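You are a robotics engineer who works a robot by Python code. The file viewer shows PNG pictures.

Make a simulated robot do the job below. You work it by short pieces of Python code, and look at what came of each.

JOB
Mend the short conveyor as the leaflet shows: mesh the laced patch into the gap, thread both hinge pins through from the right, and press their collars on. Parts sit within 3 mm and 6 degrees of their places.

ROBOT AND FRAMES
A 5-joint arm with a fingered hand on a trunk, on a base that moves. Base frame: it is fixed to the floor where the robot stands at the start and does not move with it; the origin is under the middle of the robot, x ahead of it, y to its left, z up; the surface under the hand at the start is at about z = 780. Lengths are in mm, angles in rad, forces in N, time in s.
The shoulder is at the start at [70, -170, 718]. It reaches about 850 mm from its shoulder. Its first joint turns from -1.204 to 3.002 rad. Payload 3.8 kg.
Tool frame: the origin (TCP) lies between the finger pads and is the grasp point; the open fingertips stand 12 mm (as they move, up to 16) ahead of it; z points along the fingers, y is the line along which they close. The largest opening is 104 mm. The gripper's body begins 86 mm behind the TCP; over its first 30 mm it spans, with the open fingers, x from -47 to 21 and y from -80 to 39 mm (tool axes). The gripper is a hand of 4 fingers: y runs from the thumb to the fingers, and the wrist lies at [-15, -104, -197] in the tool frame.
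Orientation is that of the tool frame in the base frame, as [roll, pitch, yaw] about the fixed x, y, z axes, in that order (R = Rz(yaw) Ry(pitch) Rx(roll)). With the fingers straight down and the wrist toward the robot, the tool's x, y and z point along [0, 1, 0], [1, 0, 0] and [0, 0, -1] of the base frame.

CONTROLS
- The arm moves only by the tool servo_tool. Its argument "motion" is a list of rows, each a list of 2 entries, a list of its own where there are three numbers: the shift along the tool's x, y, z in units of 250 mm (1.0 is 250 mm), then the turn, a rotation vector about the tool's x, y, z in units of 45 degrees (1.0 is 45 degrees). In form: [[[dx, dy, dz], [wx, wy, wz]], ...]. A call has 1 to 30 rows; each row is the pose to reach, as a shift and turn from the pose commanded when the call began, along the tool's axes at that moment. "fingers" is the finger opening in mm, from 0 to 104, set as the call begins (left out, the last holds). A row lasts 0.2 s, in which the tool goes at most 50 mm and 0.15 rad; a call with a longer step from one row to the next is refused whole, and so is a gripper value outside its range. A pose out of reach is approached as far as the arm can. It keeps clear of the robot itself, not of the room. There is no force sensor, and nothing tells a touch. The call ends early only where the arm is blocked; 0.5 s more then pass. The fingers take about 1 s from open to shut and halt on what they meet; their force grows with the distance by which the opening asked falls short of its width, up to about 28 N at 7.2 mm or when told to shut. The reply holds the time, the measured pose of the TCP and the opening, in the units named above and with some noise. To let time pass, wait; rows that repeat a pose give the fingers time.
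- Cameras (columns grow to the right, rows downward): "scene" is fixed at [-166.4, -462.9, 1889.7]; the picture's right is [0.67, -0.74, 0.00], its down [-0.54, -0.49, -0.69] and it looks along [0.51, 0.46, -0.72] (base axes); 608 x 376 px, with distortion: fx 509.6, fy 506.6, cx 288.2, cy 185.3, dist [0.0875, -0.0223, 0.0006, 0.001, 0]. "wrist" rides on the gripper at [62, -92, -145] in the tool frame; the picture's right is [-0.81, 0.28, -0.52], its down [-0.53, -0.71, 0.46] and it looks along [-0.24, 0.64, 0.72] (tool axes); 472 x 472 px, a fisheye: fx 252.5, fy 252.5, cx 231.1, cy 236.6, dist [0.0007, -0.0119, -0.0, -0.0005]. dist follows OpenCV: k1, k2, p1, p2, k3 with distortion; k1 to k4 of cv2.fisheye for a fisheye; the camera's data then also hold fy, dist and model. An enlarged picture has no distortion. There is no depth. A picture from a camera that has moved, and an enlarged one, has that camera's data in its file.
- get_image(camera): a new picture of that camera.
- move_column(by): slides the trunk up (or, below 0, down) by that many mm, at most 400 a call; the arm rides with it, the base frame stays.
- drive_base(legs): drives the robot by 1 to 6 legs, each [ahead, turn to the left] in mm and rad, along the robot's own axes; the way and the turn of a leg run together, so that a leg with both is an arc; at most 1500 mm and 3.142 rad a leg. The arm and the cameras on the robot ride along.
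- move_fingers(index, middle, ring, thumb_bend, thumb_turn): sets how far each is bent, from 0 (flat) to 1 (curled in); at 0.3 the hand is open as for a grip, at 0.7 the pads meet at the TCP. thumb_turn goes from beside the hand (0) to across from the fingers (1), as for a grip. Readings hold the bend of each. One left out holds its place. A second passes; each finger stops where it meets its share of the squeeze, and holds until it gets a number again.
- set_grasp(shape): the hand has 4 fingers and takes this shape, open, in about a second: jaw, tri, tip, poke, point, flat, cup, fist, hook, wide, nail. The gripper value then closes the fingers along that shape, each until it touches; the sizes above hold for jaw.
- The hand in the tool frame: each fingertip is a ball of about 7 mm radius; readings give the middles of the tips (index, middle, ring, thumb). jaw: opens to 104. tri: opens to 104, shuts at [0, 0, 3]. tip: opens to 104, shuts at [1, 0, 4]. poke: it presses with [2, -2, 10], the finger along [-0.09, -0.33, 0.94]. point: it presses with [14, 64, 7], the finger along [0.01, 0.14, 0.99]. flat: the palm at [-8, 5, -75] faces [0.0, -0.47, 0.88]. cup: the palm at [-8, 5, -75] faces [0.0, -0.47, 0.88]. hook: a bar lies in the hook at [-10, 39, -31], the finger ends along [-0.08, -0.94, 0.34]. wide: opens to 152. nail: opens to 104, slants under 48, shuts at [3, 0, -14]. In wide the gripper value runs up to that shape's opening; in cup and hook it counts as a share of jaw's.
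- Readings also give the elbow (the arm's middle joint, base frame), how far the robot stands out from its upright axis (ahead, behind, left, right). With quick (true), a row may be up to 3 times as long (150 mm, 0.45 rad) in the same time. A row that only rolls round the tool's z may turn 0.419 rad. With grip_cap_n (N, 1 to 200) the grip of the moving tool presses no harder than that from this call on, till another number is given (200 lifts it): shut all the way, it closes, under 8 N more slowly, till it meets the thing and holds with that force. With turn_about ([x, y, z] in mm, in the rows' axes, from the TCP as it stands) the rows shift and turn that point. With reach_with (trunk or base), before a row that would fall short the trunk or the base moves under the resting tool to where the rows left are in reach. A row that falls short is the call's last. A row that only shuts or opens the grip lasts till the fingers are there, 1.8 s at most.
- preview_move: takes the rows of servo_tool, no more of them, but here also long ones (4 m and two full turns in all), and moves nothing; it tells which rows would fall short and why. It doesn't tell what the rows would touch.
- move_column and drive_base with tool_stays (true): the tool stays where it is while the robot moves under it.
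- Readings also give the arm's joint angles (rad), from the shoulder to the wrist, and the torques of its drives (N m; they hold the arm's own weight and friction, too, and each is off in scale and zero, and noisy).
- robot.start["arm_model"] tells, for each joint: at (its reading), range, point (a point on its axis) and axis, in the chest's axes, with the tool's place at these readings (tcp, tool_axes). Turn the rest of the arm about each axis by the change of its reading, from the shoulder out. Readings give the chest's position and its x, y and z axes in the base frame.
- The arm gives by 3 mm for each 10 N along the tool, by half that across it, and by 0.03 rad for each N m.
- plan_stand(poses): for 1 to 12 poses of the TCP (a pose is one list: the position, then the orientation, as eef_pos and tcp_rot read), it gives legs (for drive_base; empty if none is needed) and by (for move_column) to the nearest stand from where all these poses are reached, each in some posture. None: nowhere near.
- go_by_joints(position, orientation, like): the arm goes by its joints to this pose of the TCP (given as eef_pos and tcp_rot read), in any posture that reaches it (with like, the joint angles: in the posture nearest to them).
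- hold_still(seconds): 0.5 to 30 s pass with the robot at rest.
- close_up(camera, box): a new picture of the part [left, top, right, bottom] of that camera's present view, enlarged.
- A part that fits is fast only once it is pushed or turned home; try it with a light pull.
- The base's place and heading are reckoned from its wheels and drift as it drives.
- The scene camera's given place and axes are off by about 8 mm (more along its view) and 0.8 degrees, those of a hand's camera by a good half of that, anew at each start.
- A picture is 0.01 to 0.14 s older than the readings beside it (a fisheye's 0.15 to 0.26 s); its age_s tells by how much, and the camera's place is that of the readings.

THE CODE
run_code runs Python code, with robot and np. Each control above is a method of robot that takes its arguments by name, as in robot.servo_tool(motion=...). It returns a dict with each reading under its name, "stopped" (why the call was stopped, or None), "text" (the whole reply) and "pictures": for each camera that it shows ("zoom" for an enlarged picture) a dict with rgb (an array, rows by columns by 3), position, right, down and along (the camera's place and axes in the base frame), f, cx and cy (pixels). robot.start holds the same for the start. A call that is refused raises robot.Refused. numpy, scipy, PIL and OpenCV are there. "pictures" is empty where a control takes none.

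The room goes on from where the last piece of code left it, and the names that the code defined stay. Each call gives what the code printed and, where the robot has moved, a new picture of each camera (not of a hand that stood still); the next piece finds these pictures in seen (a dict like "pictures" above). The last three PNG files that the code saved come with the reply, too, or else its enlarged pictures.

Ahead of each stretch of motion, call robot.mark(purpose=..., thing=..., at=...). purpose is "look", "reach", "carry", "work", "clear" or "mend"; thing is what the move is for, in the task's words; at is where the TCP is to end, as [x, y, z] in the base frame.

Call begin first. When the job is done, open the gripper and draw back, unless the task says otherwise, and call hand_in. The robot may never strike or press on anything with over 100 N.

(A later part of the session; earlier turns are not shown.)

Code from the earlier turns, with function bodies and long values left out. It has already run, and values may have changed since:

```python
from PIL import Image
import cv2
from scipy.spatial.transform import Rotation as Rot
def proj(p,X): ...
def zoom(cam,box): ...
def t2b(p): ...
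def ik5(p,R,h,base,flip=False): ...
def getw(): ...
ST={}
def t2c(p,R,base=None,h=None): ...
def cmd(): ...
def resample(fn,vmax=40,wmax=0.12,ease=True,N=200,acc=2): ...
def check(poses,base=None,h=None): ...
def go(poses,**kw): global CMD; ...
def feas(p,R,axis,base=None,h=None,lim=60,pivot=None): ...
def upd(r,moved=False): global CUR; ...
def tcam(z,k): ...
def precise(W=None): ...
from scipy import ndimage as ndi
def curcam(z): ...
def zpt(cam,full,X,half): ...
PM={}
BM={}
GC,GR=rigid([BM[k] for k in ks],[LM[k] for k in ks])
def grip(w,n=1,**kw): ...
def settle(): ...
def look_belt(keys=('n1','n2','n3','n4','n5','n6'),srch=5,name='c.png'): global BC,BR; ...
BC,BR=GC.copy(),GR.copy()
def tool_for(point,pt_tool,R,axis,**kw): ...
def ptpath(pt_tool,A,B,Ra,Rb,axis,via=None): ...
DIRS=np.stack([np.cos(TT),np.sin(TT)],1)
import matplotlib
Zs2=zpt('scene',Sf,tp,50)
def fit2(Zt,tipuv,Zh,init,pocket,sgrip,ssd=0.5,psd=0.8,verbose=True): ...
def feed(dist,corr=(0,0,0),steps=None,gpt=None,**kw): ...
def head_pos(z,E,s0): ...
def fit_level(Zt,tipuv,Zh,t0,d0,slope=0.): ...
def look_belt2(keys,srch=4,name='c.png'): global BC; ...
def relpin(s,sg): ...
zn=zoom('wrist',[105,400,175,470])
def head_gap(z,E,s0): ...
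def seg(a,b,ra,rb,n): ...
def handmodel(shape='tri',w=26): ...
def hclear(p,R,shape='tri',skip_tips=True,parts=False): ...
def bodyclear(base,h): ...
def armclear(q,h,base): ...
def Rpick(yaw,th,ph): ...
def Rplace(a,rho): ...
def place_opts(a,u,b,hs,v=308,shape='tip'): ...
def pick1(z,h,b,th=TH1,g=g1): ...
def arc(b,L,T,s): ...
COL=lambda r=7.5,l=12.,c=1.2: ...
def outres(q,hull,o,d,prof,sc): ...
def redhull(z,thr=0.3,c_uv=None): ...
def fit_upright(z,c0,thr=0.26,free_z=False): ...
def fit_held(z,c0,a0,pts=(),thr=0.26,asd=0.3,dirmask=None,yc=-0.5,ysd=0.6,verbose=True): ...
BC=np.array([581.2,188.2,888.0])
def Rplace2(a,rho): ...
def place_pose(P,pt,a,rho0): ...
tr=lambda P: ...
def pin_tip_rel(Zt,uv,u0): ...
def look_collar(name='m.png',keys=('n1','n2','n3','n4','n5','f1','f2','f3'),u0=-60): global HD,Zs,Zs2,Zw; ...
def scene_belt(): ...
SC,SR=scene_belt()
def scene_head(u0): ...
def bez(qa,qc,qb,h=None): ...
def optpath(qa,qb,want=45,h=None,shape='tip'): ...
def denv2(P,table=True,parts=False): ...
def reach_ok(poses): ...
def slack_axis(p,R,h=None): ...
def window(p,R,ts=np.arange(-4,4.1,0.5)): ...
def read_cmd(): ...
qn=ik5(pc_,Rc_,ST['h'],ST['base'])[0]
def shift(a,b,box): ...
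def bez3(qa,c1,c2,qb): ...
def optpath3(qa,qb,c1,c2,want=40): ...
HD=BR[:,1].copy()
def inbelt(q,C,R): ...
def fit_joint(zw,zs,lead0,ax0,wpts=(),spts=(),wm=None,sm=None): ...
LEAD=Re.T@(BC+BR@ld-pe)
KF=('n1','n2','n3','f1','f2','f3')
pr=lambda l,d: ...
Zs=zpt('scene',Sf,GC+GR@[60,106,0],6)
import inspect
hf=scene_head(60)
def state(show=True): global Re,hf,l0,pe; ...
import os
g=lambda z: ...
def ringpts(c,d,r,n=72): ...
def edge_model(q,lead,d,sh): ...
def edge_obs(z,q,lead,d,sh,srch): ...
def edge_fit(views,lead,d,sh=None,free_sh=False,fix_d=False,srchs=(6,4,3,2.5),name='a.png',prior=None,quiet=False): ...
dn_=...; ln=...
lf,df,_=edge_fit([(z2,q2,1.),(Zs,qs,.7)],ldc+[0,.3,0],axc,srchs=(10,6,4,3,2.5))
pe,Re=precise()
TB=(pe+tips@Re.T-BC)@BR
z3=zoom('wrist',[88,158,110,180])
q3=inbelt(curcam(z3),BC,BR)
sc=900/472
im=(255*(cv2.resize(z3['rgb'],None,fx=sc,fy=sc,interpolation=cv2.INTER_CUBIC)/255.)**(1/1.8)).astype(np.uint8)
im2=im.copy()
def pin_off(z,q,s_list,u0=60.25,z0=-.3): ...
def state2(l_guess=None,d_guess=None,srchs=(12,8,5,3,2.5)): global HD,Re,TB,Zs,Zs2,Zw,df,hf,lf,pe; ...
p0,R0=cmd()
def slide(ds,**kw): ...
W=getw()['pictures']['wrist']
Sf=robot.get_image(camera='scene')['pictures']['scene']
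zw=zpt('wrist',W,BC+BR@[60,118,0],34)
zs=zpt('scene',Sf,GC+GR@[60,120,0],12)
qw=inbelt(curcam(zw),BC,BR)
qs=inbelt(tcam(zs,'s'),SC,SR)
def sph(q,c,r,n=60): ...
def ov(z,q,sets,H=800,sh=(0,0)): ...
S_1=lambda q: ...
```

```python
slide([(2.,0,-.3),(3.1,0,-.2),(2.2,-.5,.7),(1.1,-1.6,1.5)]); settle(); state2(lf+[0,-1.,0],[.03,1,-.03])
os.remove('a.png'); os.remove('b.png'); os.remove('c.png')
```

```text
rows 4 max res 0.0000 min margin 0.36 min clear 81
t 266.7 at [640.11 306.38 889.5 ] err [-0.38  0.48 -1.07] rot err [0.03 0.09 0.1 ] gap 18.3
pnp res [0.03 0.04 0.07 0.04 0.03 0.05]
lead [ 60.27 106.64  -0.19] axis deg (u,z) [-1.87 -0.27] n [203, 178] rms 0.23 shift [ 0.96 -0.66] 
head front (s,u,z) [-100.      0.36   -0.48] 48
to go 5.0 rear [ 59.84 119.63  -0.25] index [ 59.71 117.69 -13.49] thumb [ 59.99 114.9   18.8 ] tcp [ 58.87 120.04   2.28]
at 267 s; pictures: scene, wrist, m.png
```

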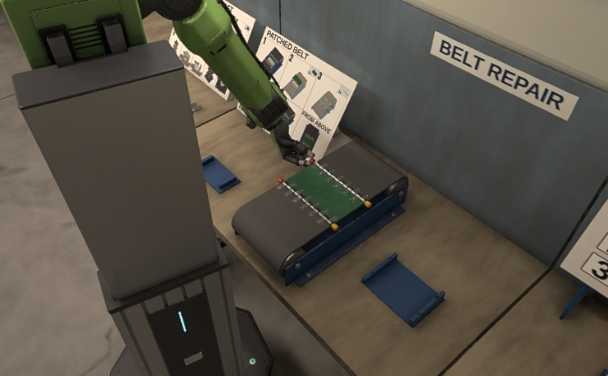

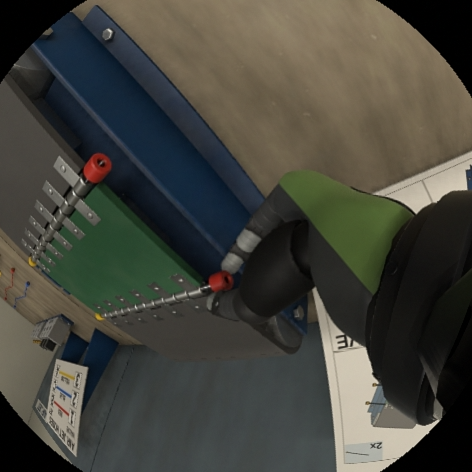

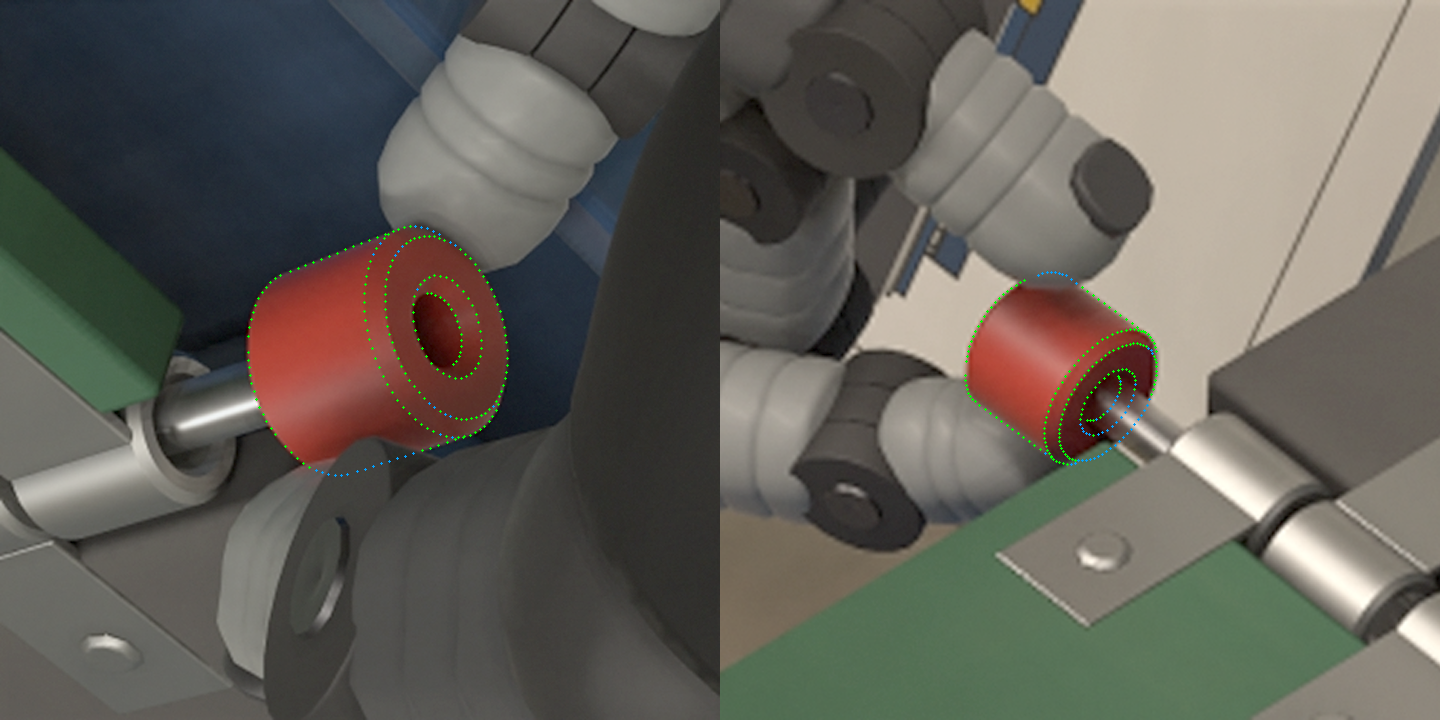

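```python
slide([(.2,-1.2,0),(.35,-2.6,0)]); settle(); state2(lf+[0,-2.6,0],[0,1,0])
for f_ in ('a.png','b.png','c.png'): os.remove(f_)
```

```text
rows 2 max res 0.0000 min margin 0.36 min clear 78
t 267.8 at [640.65 304.53 890.9 ] err [-0.17  1.25  0.33] rot err [-0.07  0.14  0.04] gap 18.3
pnp res [0.04 0.04 0.01 0.03 0.04 0.06]
lead [ 60.26 103.53  -0.22] axis deg (u,z) [-2.18  2.62] n [208, 150] rms 0.16 shift [ 1.25 -0.41] 
head front (s,u,z) [-100.      0.36   -0.48] 46
to go 1.9 rear [ 59.77 116.51   0.37] index [ 60.87 114.41 -12.83] thumb [ 61.   111.77  19.47] tcp [ 59.97 116.84   2.93]
at 268 s; pictures: scene, wrist, m.png
```

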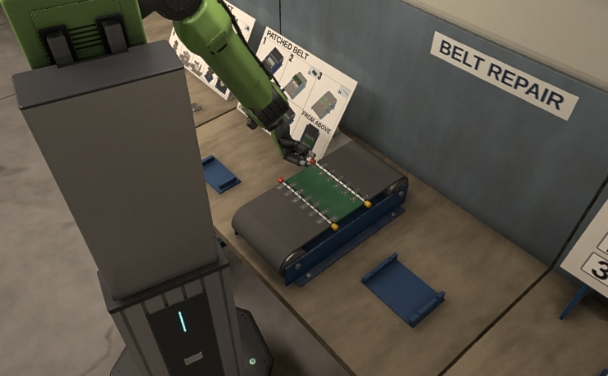

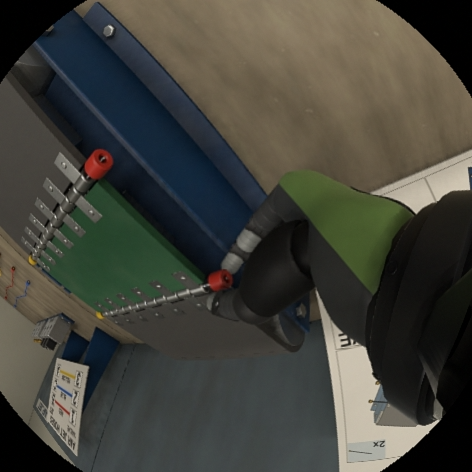

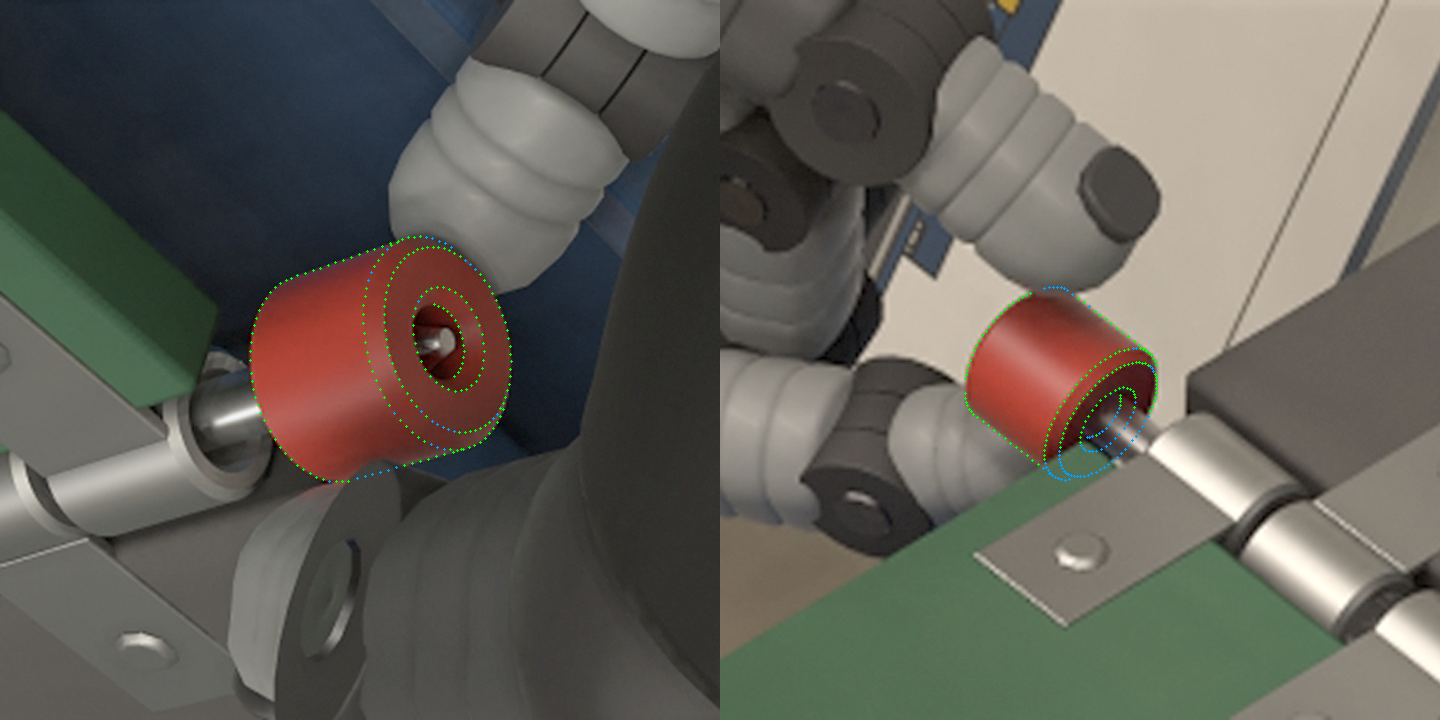

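```python
slide([(0,-1.1,-.45),(0,-2.3,-.55)]); settle(); state2(lf+[0,-2.,0],[0,1,0])
for f_ in ('a.png','b.png','c.png'): os.remove(f_)
```

```text
rows 2 max res 0.0000 min margin 0.37 min clear 76
t 269.0 at [640.72 301.62 891.6 ] err [-0.09  0.63  1.58] rot err [-0.2   0.13  0.26] gap 18.3
pnp res [0.02 0.05 0.03 0.05 0.03 0.05]
lead [ 60.05 100.98  -0.23] axis deg (u,z) [-0.66  1.83] n [201, 132] rms 0.16 shift [ 0.96 -0.72] 
head front (s,u,z) [-100.      0.36   -0.48] 48
to go -0.6 rear [ 59.9  113.97   0.19] index [ 60.8  111.79 -13.01] thumb [ 60.87 109.19  19.29] tcp [ 59.86 114.24   2.74]
at 270 s; pictures: scene, wrist, m.png
```

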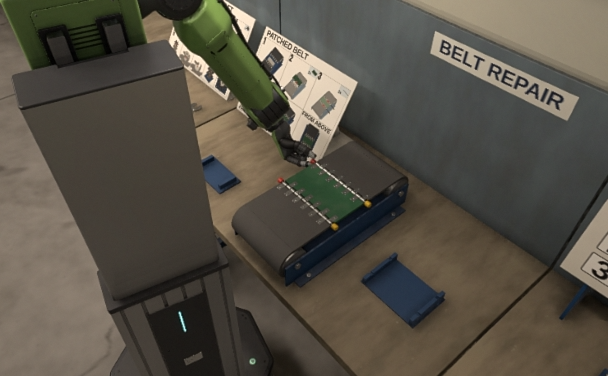

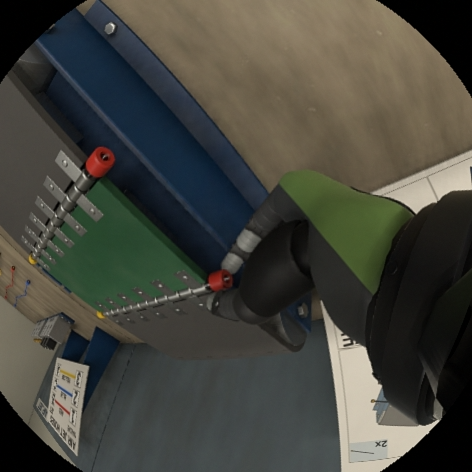

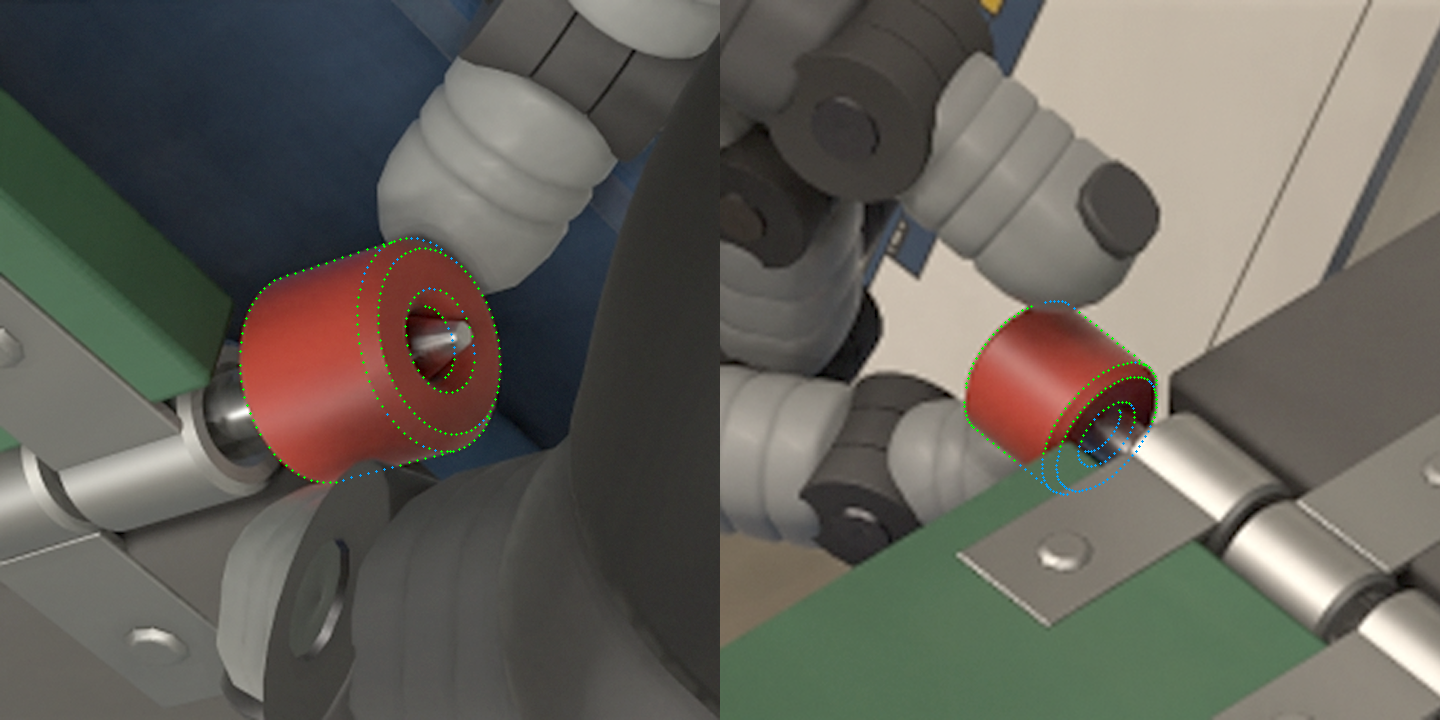

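```python
W=getw()['pictures']['wrist']
def both(W):
    global zn,zf,qn,qf,ln,dn_,lf,df
    zn=zpt('wrist',W,BC+BR@[-60,110,0],17); zf=zpt('wrist',W,BC+BR@(lf+df*9),15); qn=inbelt(curcam(zn),BC,BR); qf=inbelt(curcam(zf),BC,BR)
    ln,dn_,_=edge_fit([(zn,qn,1.)],ln,dn_,srchs=(10,6,4,3,2.5),name='x.png'); lf,df,_=edge_fit([(zf,qf,1.)],lf,df,srchs=(10,6,4,3,2.5),name='x.png'); os.remove('x.png')
    ims=[]
    for z,q,l,d in ((zn,qn,ln,dn_),(zf,qf,lf,df)):
        c=proj(q,l+d*13.5)[0]; h=80; x0,y0=int(c[0]-h),int(c[1]-h); im=z['rgb'][y0:y0+2*h,x0:x0+2*h]; sc=5
        im=(255*(cv2.resize(im,None,fx=sc,fy=sc,interpolation=cv2.INTER_CUBIC)/255.)**(1/1.5)).astype(np.uint8)
        for s_,col in ((13,(255,255,255)),(14,(0,255,0)),(15,(255,255,0)),(16,(0,255,255))):
            u=proj(q,l+d*4.5+np.array([0,s_-4.5,0]))[0]-[x0,y0]; cv2.drawMarker(im,tuple(int(round(v)) for v in ((u+.5)*sc-.5)),col,cv2.MARKER_CROSS,12,1)
        ims.append(im)
    Image.fromarray(np.hstack(ims)).save('z.png')
both(W); scene_head(-60); scene_head(60)
```

```text
lead [-59.78 101.33  -0.35] axis deg (u,z) [-0.02  0.01] n [230] rms 0.35 shift [0. 0.] 
lead [ 60.06 100.98  -0.23] axis deg (u,z) [-0.71  1.88] n [210] rms 0.34 shift [0. 0.] 
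head front (s,u,z) [-100.28    0.14   -0.51] 48
head front (s,u,z) [-100.      0.36   -0.48] 47
at 270 s; pictures: z.png
```

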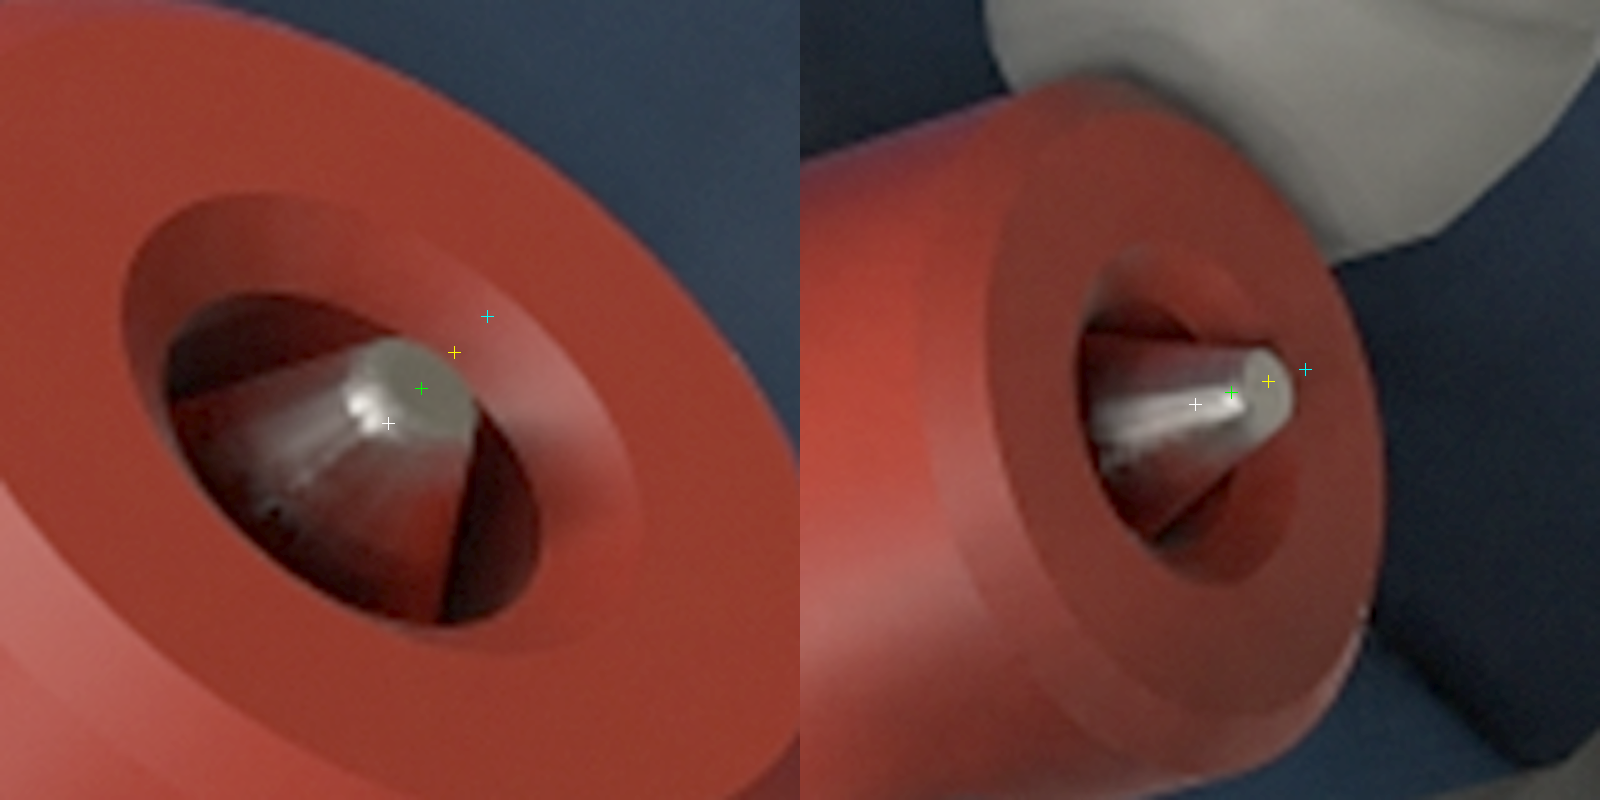

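```python
CMD=list(t2c(*read_cmd())); p0,R0=cmd(); pe,Re=precise(); c0=BR.T@(p0-BC); print('cmd',c0,'true',BR.T@(pe-BC))
d_=np.array([59.5,114.6,0.2])-c0; print(d_)
slide([d_]); grip(0,grip_cap_n=5); settle(); state2(lf,[0,1,0])
for f_ in ('a.png','b.png','c.png'): os.remove(f_)
both(getw()['pictures']['wrist'])
```

```text
cmd [ 60.14 114.04   2.05] true [ 59.86 114.24   2.74]
[-0.64  0.56 -1.85]
rows 1 max res 0.0000 min margin 0.37 min clear 76
t 270.4 at [640.74 301.52 887.3 ] err [ 0.76  0.05 -0.65] rot err [-0.14 -0.02  0.04] gap 18.3
t 271.5 gap 10.2 tip [[1.1, 12.8, 4.3], [-8.4, -2.8, -51.0], [-25.4, -5.5, -60.6], [-0.5, -11.5, 2.8]] [0.65, 0.95, 0.98, 0.67, 1.0] None
pnp res [0.03 0.04 0.02 0.04 0.01 0.05]
lead [ 60.16 100.89  -0.14] axis deg (u,z) [-0.    0.05] n [116, 115] rms 0.20 shift [-0.61 -1.83] 
head front (s,u,z) [-100.79    0.37   -0.48] 48
to go 0.1 rear [ 60.16 113.89  -0.13] index [ 59.15 112.64 -11.12] thumb [ 60.39 111.14  12.16] tcp [ 58.98 114.86   1.  ]
lead [-59.74 101.33  -0.34] axis deg (u,z) [-0.02  0.05] n [231] rms 0.34 shift [0. 0.] 
lead [ 60.12 100.93  -0.09] axis deg (u,z) [-0.04 -0.01] n [115] rms 0.06 shift [0. 0.]
at 272 s; pictures: scene, wrist, m.png, z.png
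```

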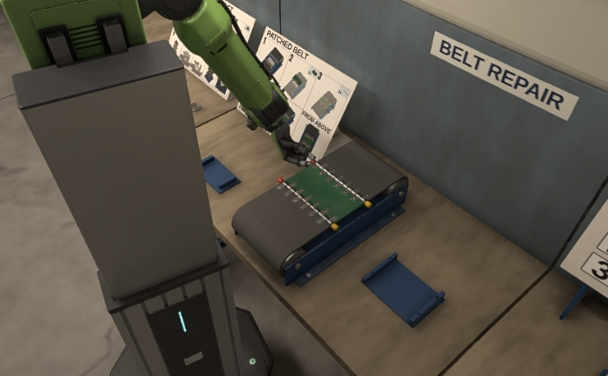

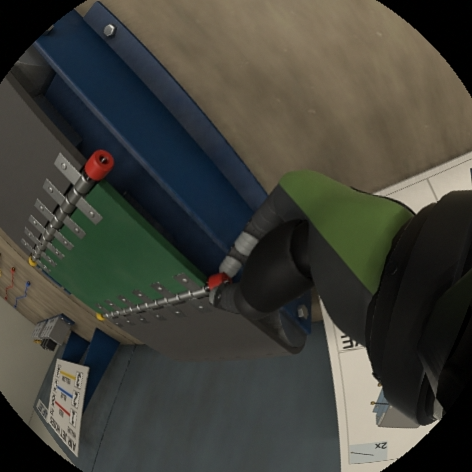

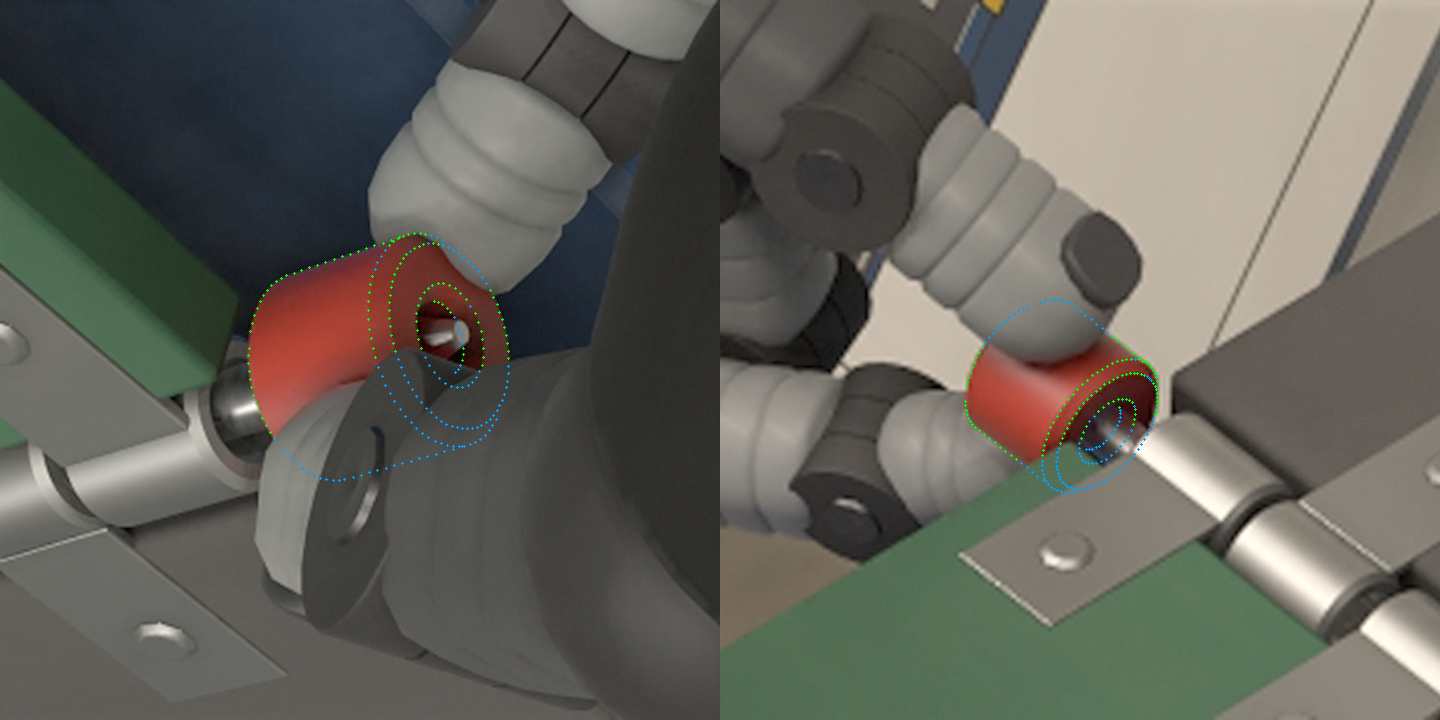

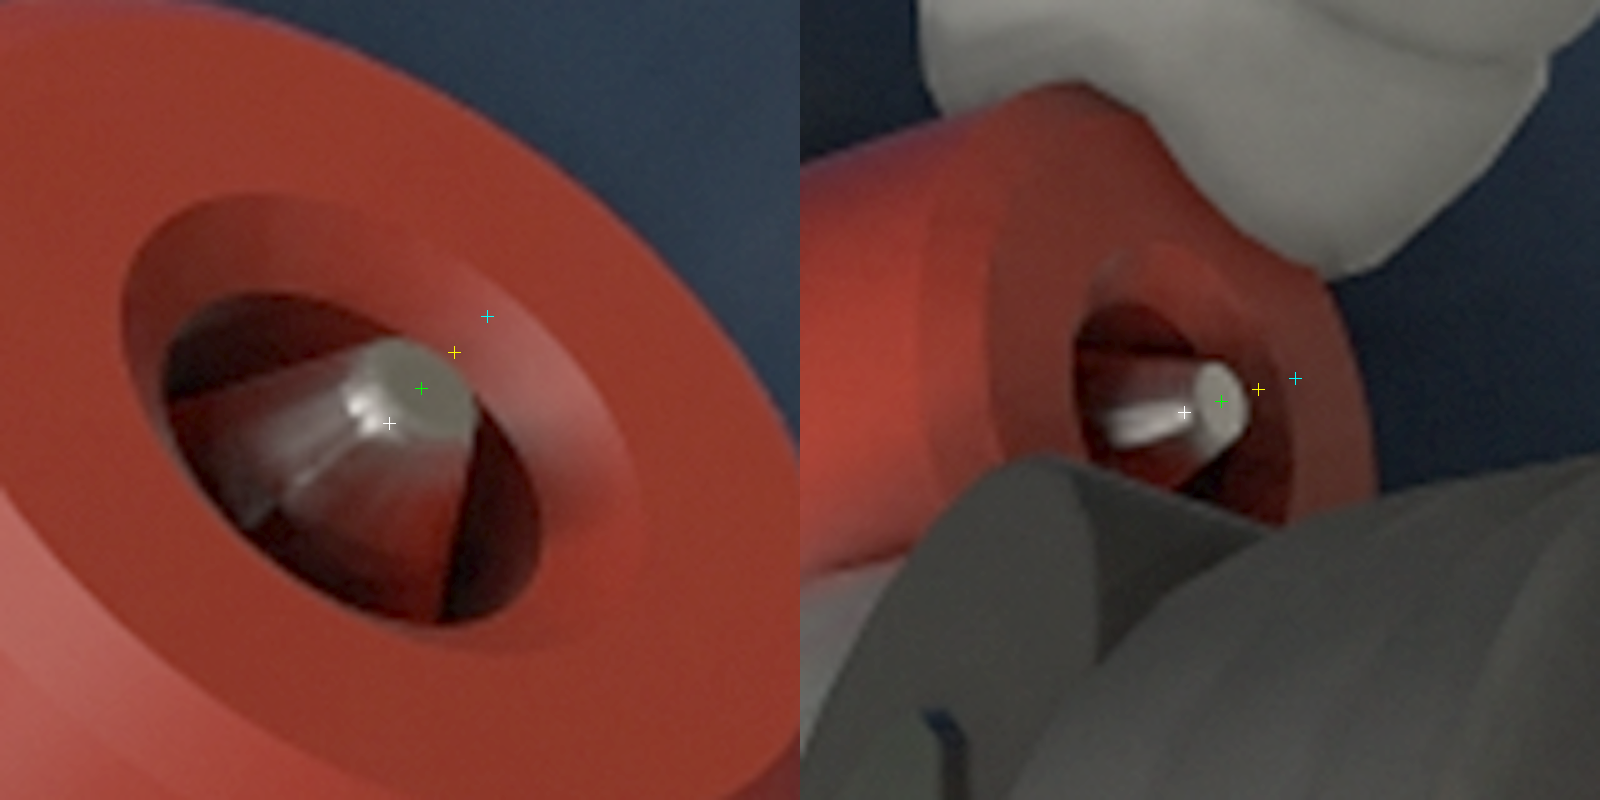

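```python
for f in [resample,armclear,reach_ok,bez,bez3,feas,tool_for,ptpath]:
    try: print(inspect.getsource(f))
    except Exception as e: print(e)
CMD=list(t2c(*read_cmd())); p0,R0=cmd()
print(hclear(p0,R0,'tip',parts=True))
for d in [(0,15,0),(0,30,5),(-5,40,30),(-15,45,70),(-25,45,100)]:
    p,R=tool_for(p0+np.array(d,float),np.zeros(3),R0,HD); print(d,{k:round(v) for k,v in hclear(p,R,'tip',parts=True).items()},np.degrees(Rot.from_matrix(R@R0.T).as_rotvec())); check([(p,R)])
```

```text
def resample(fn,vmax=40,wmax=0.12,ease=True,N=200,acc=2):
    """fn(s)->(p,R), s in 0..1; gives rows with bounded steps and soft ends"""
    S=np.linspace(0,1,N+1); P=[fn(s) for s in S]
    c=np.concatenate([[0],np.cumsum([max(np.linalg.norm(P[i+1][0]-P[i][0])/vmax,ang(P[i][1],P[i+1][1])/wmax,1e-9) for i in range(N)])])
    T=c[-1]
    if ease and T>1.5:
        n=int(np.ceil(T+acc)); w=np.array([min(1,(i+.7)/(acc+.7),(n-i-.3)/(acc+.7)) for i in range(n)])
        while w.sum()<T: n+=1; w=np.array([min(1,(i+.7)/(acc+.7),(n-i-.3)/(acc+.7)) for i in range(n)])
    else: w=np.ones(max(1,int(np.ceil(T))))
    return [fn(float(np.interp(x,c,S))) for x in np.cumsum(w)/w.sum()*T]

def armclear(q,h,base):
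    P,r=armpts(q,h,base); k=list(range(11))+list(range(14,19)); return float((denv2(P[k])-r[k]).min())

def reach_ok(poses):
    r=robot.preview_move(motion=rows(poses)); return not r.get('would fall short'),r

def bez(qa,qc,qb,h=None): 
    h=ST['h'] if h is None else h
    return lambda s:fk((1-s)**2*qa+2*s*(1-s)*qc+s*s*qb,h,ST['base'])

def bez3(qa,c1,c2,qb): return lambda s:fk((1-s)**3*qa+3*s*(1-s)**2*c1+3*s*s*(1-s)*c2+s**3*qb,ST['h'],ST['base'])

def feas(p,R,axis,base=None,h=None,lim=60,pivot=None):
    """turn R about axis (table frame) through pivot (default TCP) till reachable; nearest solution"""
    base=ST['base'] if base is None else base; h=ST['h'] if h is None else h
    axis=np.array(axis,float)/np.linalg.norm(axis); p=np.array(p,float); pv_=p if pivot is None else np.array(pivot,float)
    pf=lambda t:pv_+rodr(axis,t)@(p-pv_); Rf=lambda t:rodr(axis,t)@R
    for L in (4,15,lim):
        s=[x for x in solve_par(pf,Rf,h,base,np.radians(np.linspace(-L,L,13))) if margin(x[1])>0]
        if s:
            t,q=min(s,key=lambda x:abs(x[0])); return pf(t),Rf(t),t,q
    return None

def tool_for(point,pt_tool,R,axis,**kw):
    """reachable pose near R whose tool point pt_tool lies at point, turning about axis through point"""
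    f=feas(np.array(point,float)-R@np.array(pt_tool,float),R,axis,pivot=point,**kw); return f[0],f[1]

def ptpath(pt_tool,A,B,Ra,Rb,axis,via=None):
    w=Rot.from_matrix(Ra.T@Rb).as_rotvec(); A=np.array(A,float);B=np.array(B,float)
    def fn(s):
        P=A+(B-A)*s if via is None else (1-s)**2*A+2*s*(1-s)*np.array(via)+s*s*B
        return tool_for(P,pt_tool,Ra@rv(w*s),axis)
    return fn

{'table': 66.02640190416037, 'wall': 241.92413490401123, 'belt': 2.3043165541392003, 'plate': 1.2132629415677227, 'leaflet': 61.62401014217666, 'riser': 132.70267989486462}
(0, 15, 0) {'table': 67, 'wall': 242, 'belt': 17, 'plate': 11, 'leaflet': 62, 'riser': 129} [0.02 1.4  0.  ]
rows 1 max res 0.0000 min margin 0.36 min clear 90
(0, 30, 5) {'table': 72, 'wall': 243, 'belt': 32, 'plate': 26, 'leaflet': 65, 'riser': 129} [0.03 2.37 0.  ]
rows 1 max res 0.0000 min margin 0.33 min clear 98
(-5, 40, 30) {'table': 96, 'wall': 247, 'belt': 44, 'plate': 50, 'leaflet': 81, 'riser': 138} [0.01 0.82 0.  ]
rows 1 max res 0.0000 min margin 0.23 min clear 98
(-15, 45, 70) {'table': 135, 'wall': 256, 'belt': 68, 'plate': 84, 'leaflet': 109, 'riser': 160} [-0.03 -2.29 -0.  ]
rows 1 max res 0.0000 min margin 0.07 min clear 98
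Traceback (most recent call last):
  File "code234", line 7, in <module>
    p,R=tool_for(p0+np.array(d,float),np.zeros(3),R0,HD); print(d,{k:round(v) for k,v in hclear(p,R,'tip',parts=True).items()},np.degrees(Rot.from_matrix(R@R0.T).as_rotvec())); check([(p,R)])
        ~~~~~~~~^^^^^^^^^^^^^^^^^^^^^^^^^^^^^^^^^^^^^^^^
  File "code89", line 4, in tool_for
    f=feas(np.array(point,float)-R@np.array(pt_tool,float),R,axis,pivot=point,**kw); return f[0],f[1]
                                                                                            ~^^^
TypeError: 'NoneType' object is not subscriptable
at 272 s; pictures: scene, wrist
```

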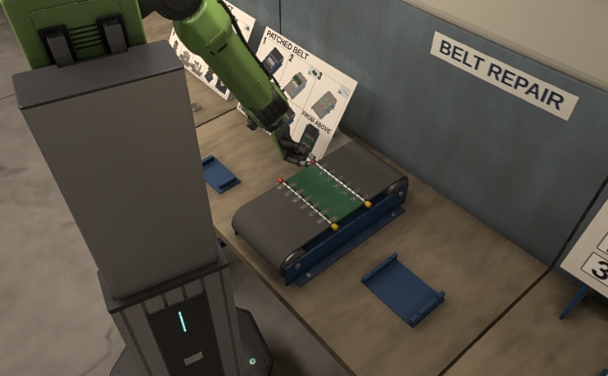

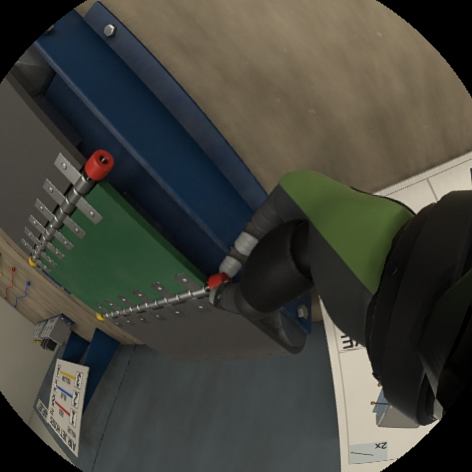

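```python
CMD=list(t2c(*read_cmd())); p0,R0=cmd()
A=[tool_for(p0+BR@np.array(d,float),np.zeros(3),R0,HD) for d in [(0,0,.6),(0,0.5,1.),(0,5,1.3),(0,13,1.5),(-1,24,3)]]
Bp=[]
for d in [(-5,36,11),(-13,48,25),(-24,58,41),(-33,64,52),(-37,66,56)]:
    Bp.append(tool_for(p0+BR@np.array(d,float),np.zeros(3),R0,HD))
check(A+Bp)
for p,R in A+Bp: print({k:round(v) for k,v in hclear(p,R,'tip',parts=True).items()},round(armclear(ik5(p,R,ST['h'],ST['base'])[0],ST['h'],ST['base'])))
print(reach_ok(A+Bp)[0])
```

```text
rows 10 max res 0.0000 min margin 0.06 min clear 76
{'table': 67, 'wall': 242, 'belt': 2, 'plate': 2, 'leaflet': 62, 'riser': 133} 142
{'table': 67, 'wall': 242, 'belt': 3, 'plate': 2, 'leaflet': 62, 'riser': 133} 142
{'table': 67, 'wall': 242, 'belt': 7, 'plate': 6, 'leaflet': 62, 'riser': 132} 141
{'table': 68, 'wall': 242, 'belt': 15, 'plate': 11, 'leaflet': 62, 'riser': 130} 139
{'table': 70, 'wall': 243, 'belt': 26, 'plate': 20, 'leaflet': 64, 'riser': 128} 138
{'table': 78, 'wall': 248, 'belt': 38, 'plate': 35, 'leaflet': 72, 'riser': 128} 142
{'table': 92, 'wall': 255, 'belt': 51, 'plate': 53, 'leaflet': 85, 'riser': 130} 152
{'table': 108, 'wall': 266, 'belt': 64, 'plate': 71, 'leaflet': 103, 'riser': 133} 166
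{'table': 119, 'wall': 275, 'belt': 74, 'plate': 83, 'leaflet': 116, 'riser': 136} 177
{'table': 123, 'wall': 279, 'belt': 77, 'plate': 87, 'leaflet': 122, 'riser': 137} 182
True
at 272 s; pictures: scene, wrist
```

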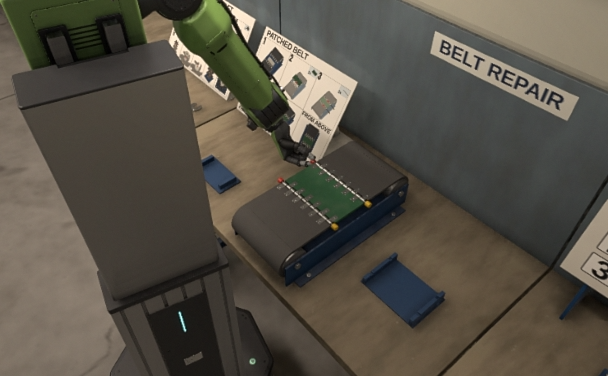

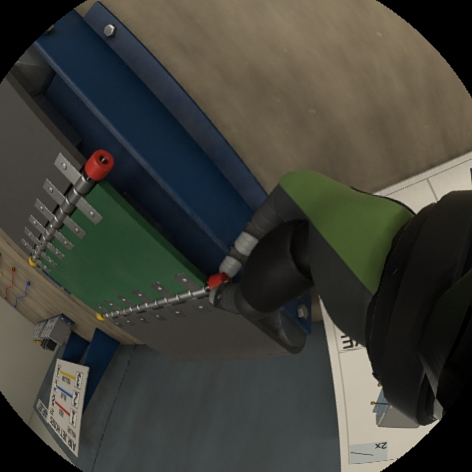

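```python
A=[tool_for(p0+BR@np.array(d,float),np.zeros(3),R0,HD) for d in [(0,0,0),(0,0.3,.3),(0,5,.4),(0,13,.6),(-1,24,2.5)]]
robot.mark(purpose='clear',thing='far collar',at=t2b(Bp[-1][0]).tolist())
go(A,fingers=20.5,grip_cap_n=200); go(Bp,fingers=60); settle()
ob,W=look_belt(keys=KF,srch=8); print(BC,np.degrees(Rot.from_matrix(BR@GR.T).as_rotvec()))
both(W); scene_head(-60); scene_head(60)
zs=zoom('scene',[265,145,395,240]); Image.fromarray(cv2.resize(zs['rgb'],None,fx=2.2,fy=2.2,interpolation=cv2.INTER_CUBIC)).save('s.png')
```

```text
t 273.5 at [640.51 326.6  891.8 ] err [0.9  1.33 1.02] rot err [-0.3   0.11 -0.05] gap 18.9
t 274.9 at [602.76 368.9  945.3 ] err [-1.37  1.22  0.98] rot err [0.09 0.23 0.17] gap 61.6
pnp res [0.13 0.06 0.1  0.06 0.01 0.1 ]
[581.51 188.55 888.78] [-0.14 -0.11 -0.22]
lead [-59.78 101.36  -0.26] axis deg (u,z) [-0.03  0.05] n [225] rms 0.34 shift [0. 0.] 
lead [ 60.19 100.69  -0.05] axis deg (u,z) [-0.09 -0.04] n [215] rms 0.03 shift [0. 0.] 
head front (s,u,z) [-100.26    0.14   -0.51] 48
head front (s,u,z) [-101.03    0.36   -0.48] 48
at 275 s; pictures: scene, wrist, c.png, z.png, s.png
```

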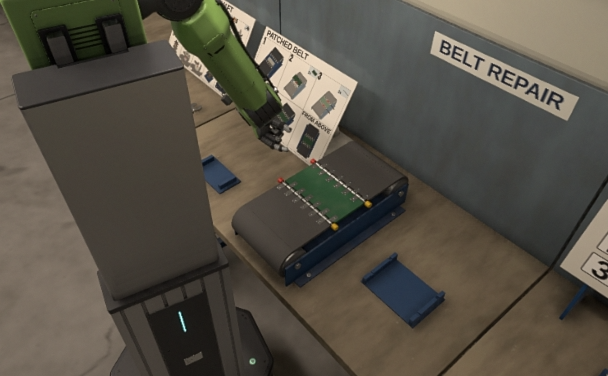

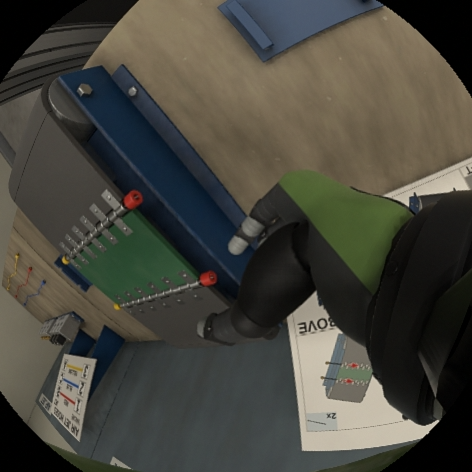

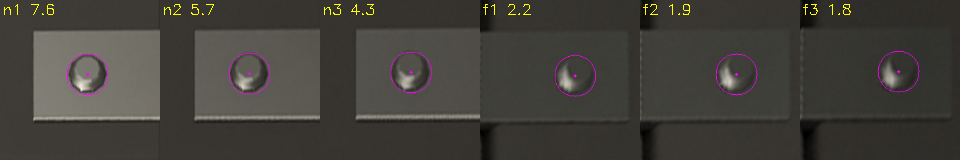

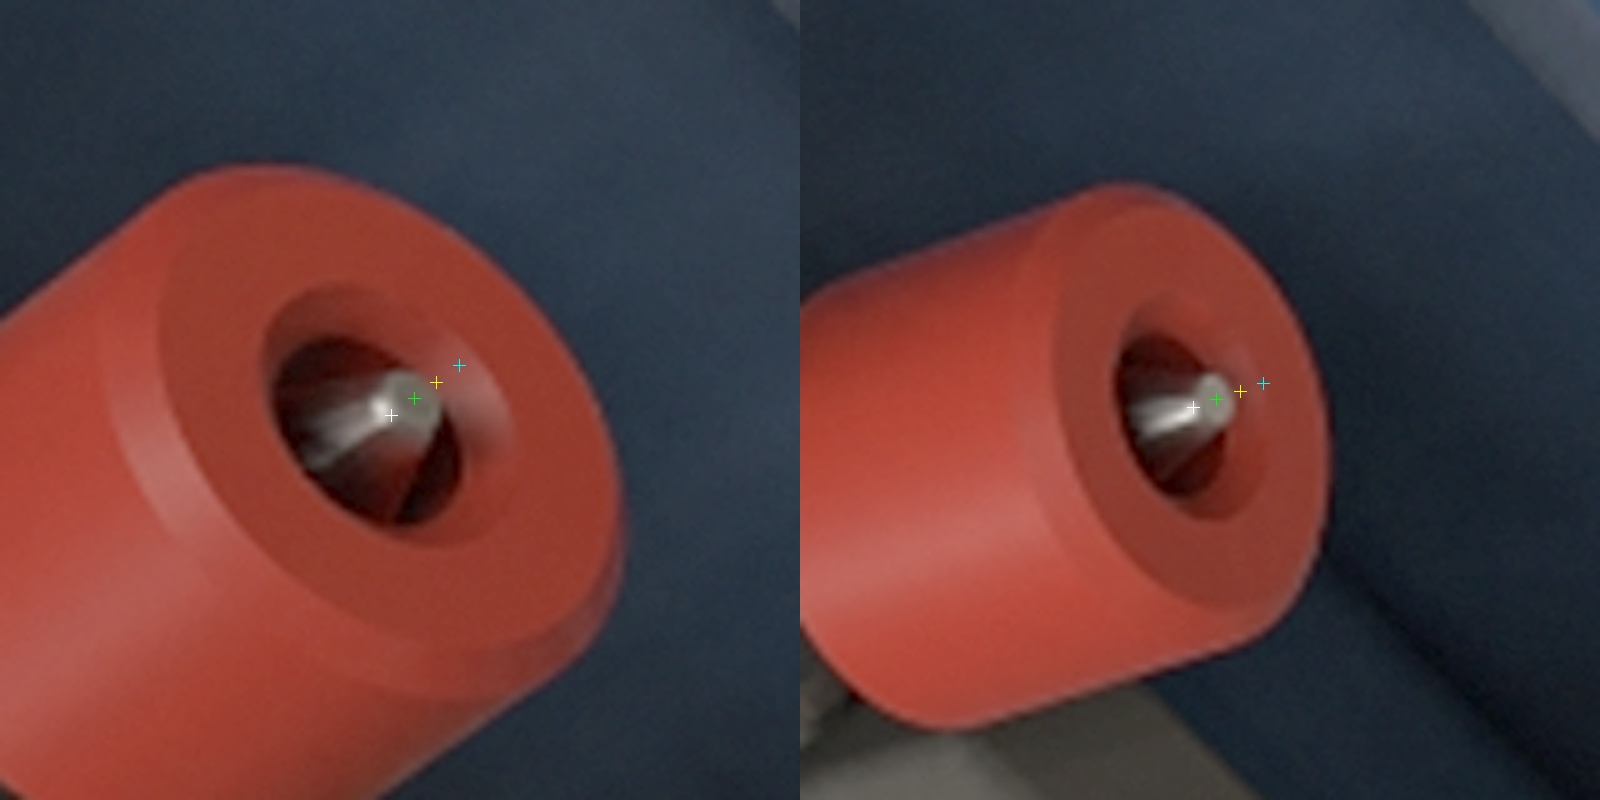

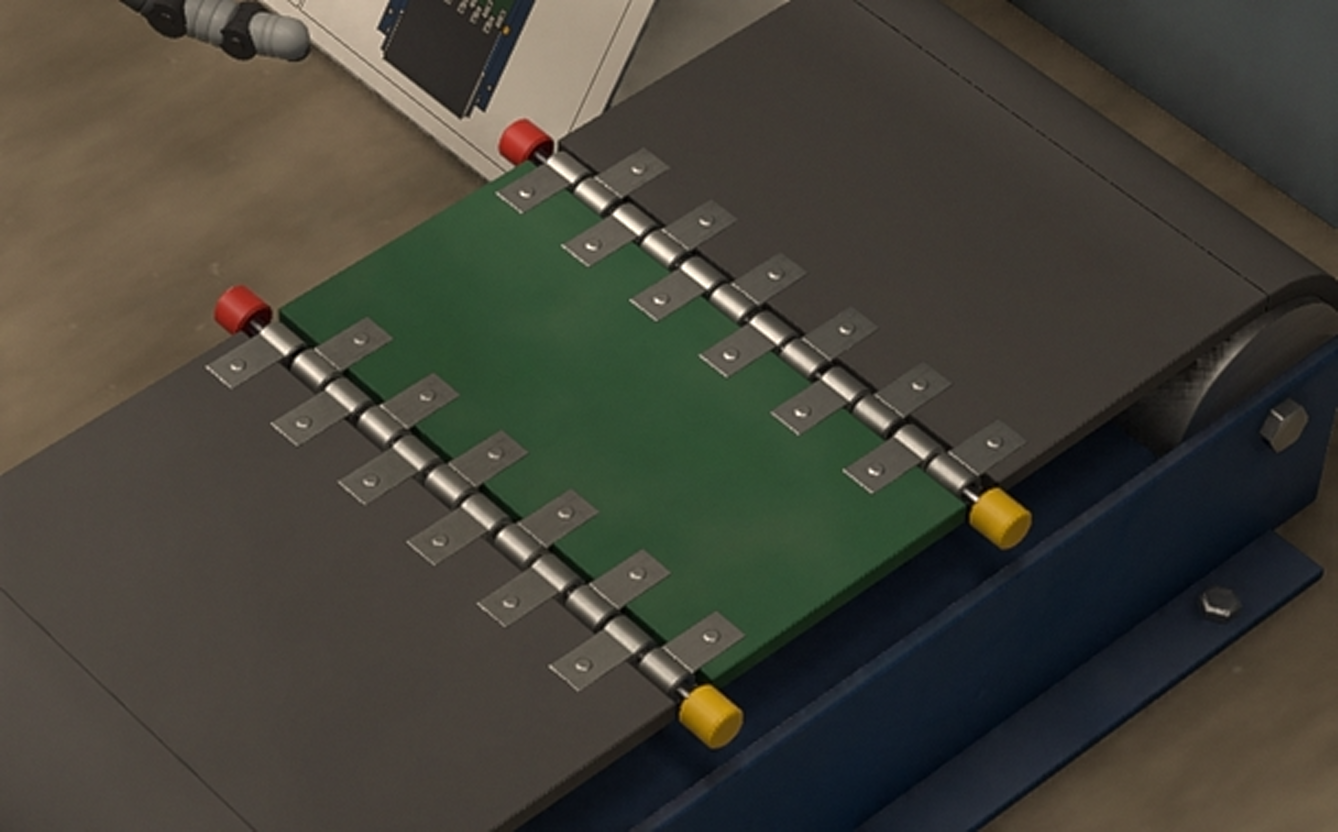

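```python
Sf=robot.get_image(camera='scene')['pictures']['scene']; S00=robot.start['pictures']['scene']
Image.fromarray(np.vstack([cv2.resize(s_['rgb'],None,fx=1.9,fy=1.9,interpolation=cv2.INTER_CUBIC) for s_ in (S00,Sf)])).save('s.png')
zl=zoom('scene',[245,25,375,170]); Image.fromarray(cv2.resize(zl['rgb'],None,fx=2.2,fy=2.2,interpolation=cv2.INTER_CUBIC)).save('l.png'); print(zl['rgb'].shape)
print({k:v.tolist() for k,v in BM.items()}); print({k:np.array(v).tolist() for k,v in PM.items()} if isinstance(PM,dict) else PM)
zw=zoom('wrist',[50,170,240,360]); Image.fromarray((255*(cv2.resize(zw['rgb'],None,fx=2.2,fy=2.2,interpolation=cv2.INTER_CUBIC)/255.)**(1/1.3)).astype(np.uint8)).save('w.png')
```

```text
(378, 608, 3)
{'n1': [-78.0, 88.0, 4.9], 'f1': [78.0, 72.0, 4.9], 'n2': [-78.0, 56.0, 4.9], 'f2': [78.0, 40.0, 4.9], 'n3': [-78.0, 24.0, 4.9], 'f3': [78.0, 8.0, 4.9], 'n4': [-78.0, -8.0, 4.9], 'f4': [78.0, -24.0, 4.9], 'n5': [-78.0, -40.0, 4.9], 'f5': [78.0, -56.0, 4.9], 'n6': [-78.0, -72.0, 4.9], 'f6': [78.0, -88.0, 4.9]}
{'pf1': [42.0, 88.0, 4.9], 'pn1': [-42.0, 72.0, 4.9], 'pf2': [42.0, 56.0, 4.9], 'pn2': [-42.0, 40.0, 4.9], 'pf3': [42.0, 24.0, 4.9], 'pn3': [-42.0, 8.0, 4.9], 'pf4': [42.0, -8.0, 4.9], 'pn4': [-42.0, -24.0, 4.9], 'pf5': [42.0, -40.0, 4.9], 'pn5': [-42.0, -56.0, 4.9], 'pf6': [42.0, -72.0, 4.9], 'pn6': [-42.0, -88.0, 4.9]}
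at 275 s; pictures: s.png, l.png, w.png
```

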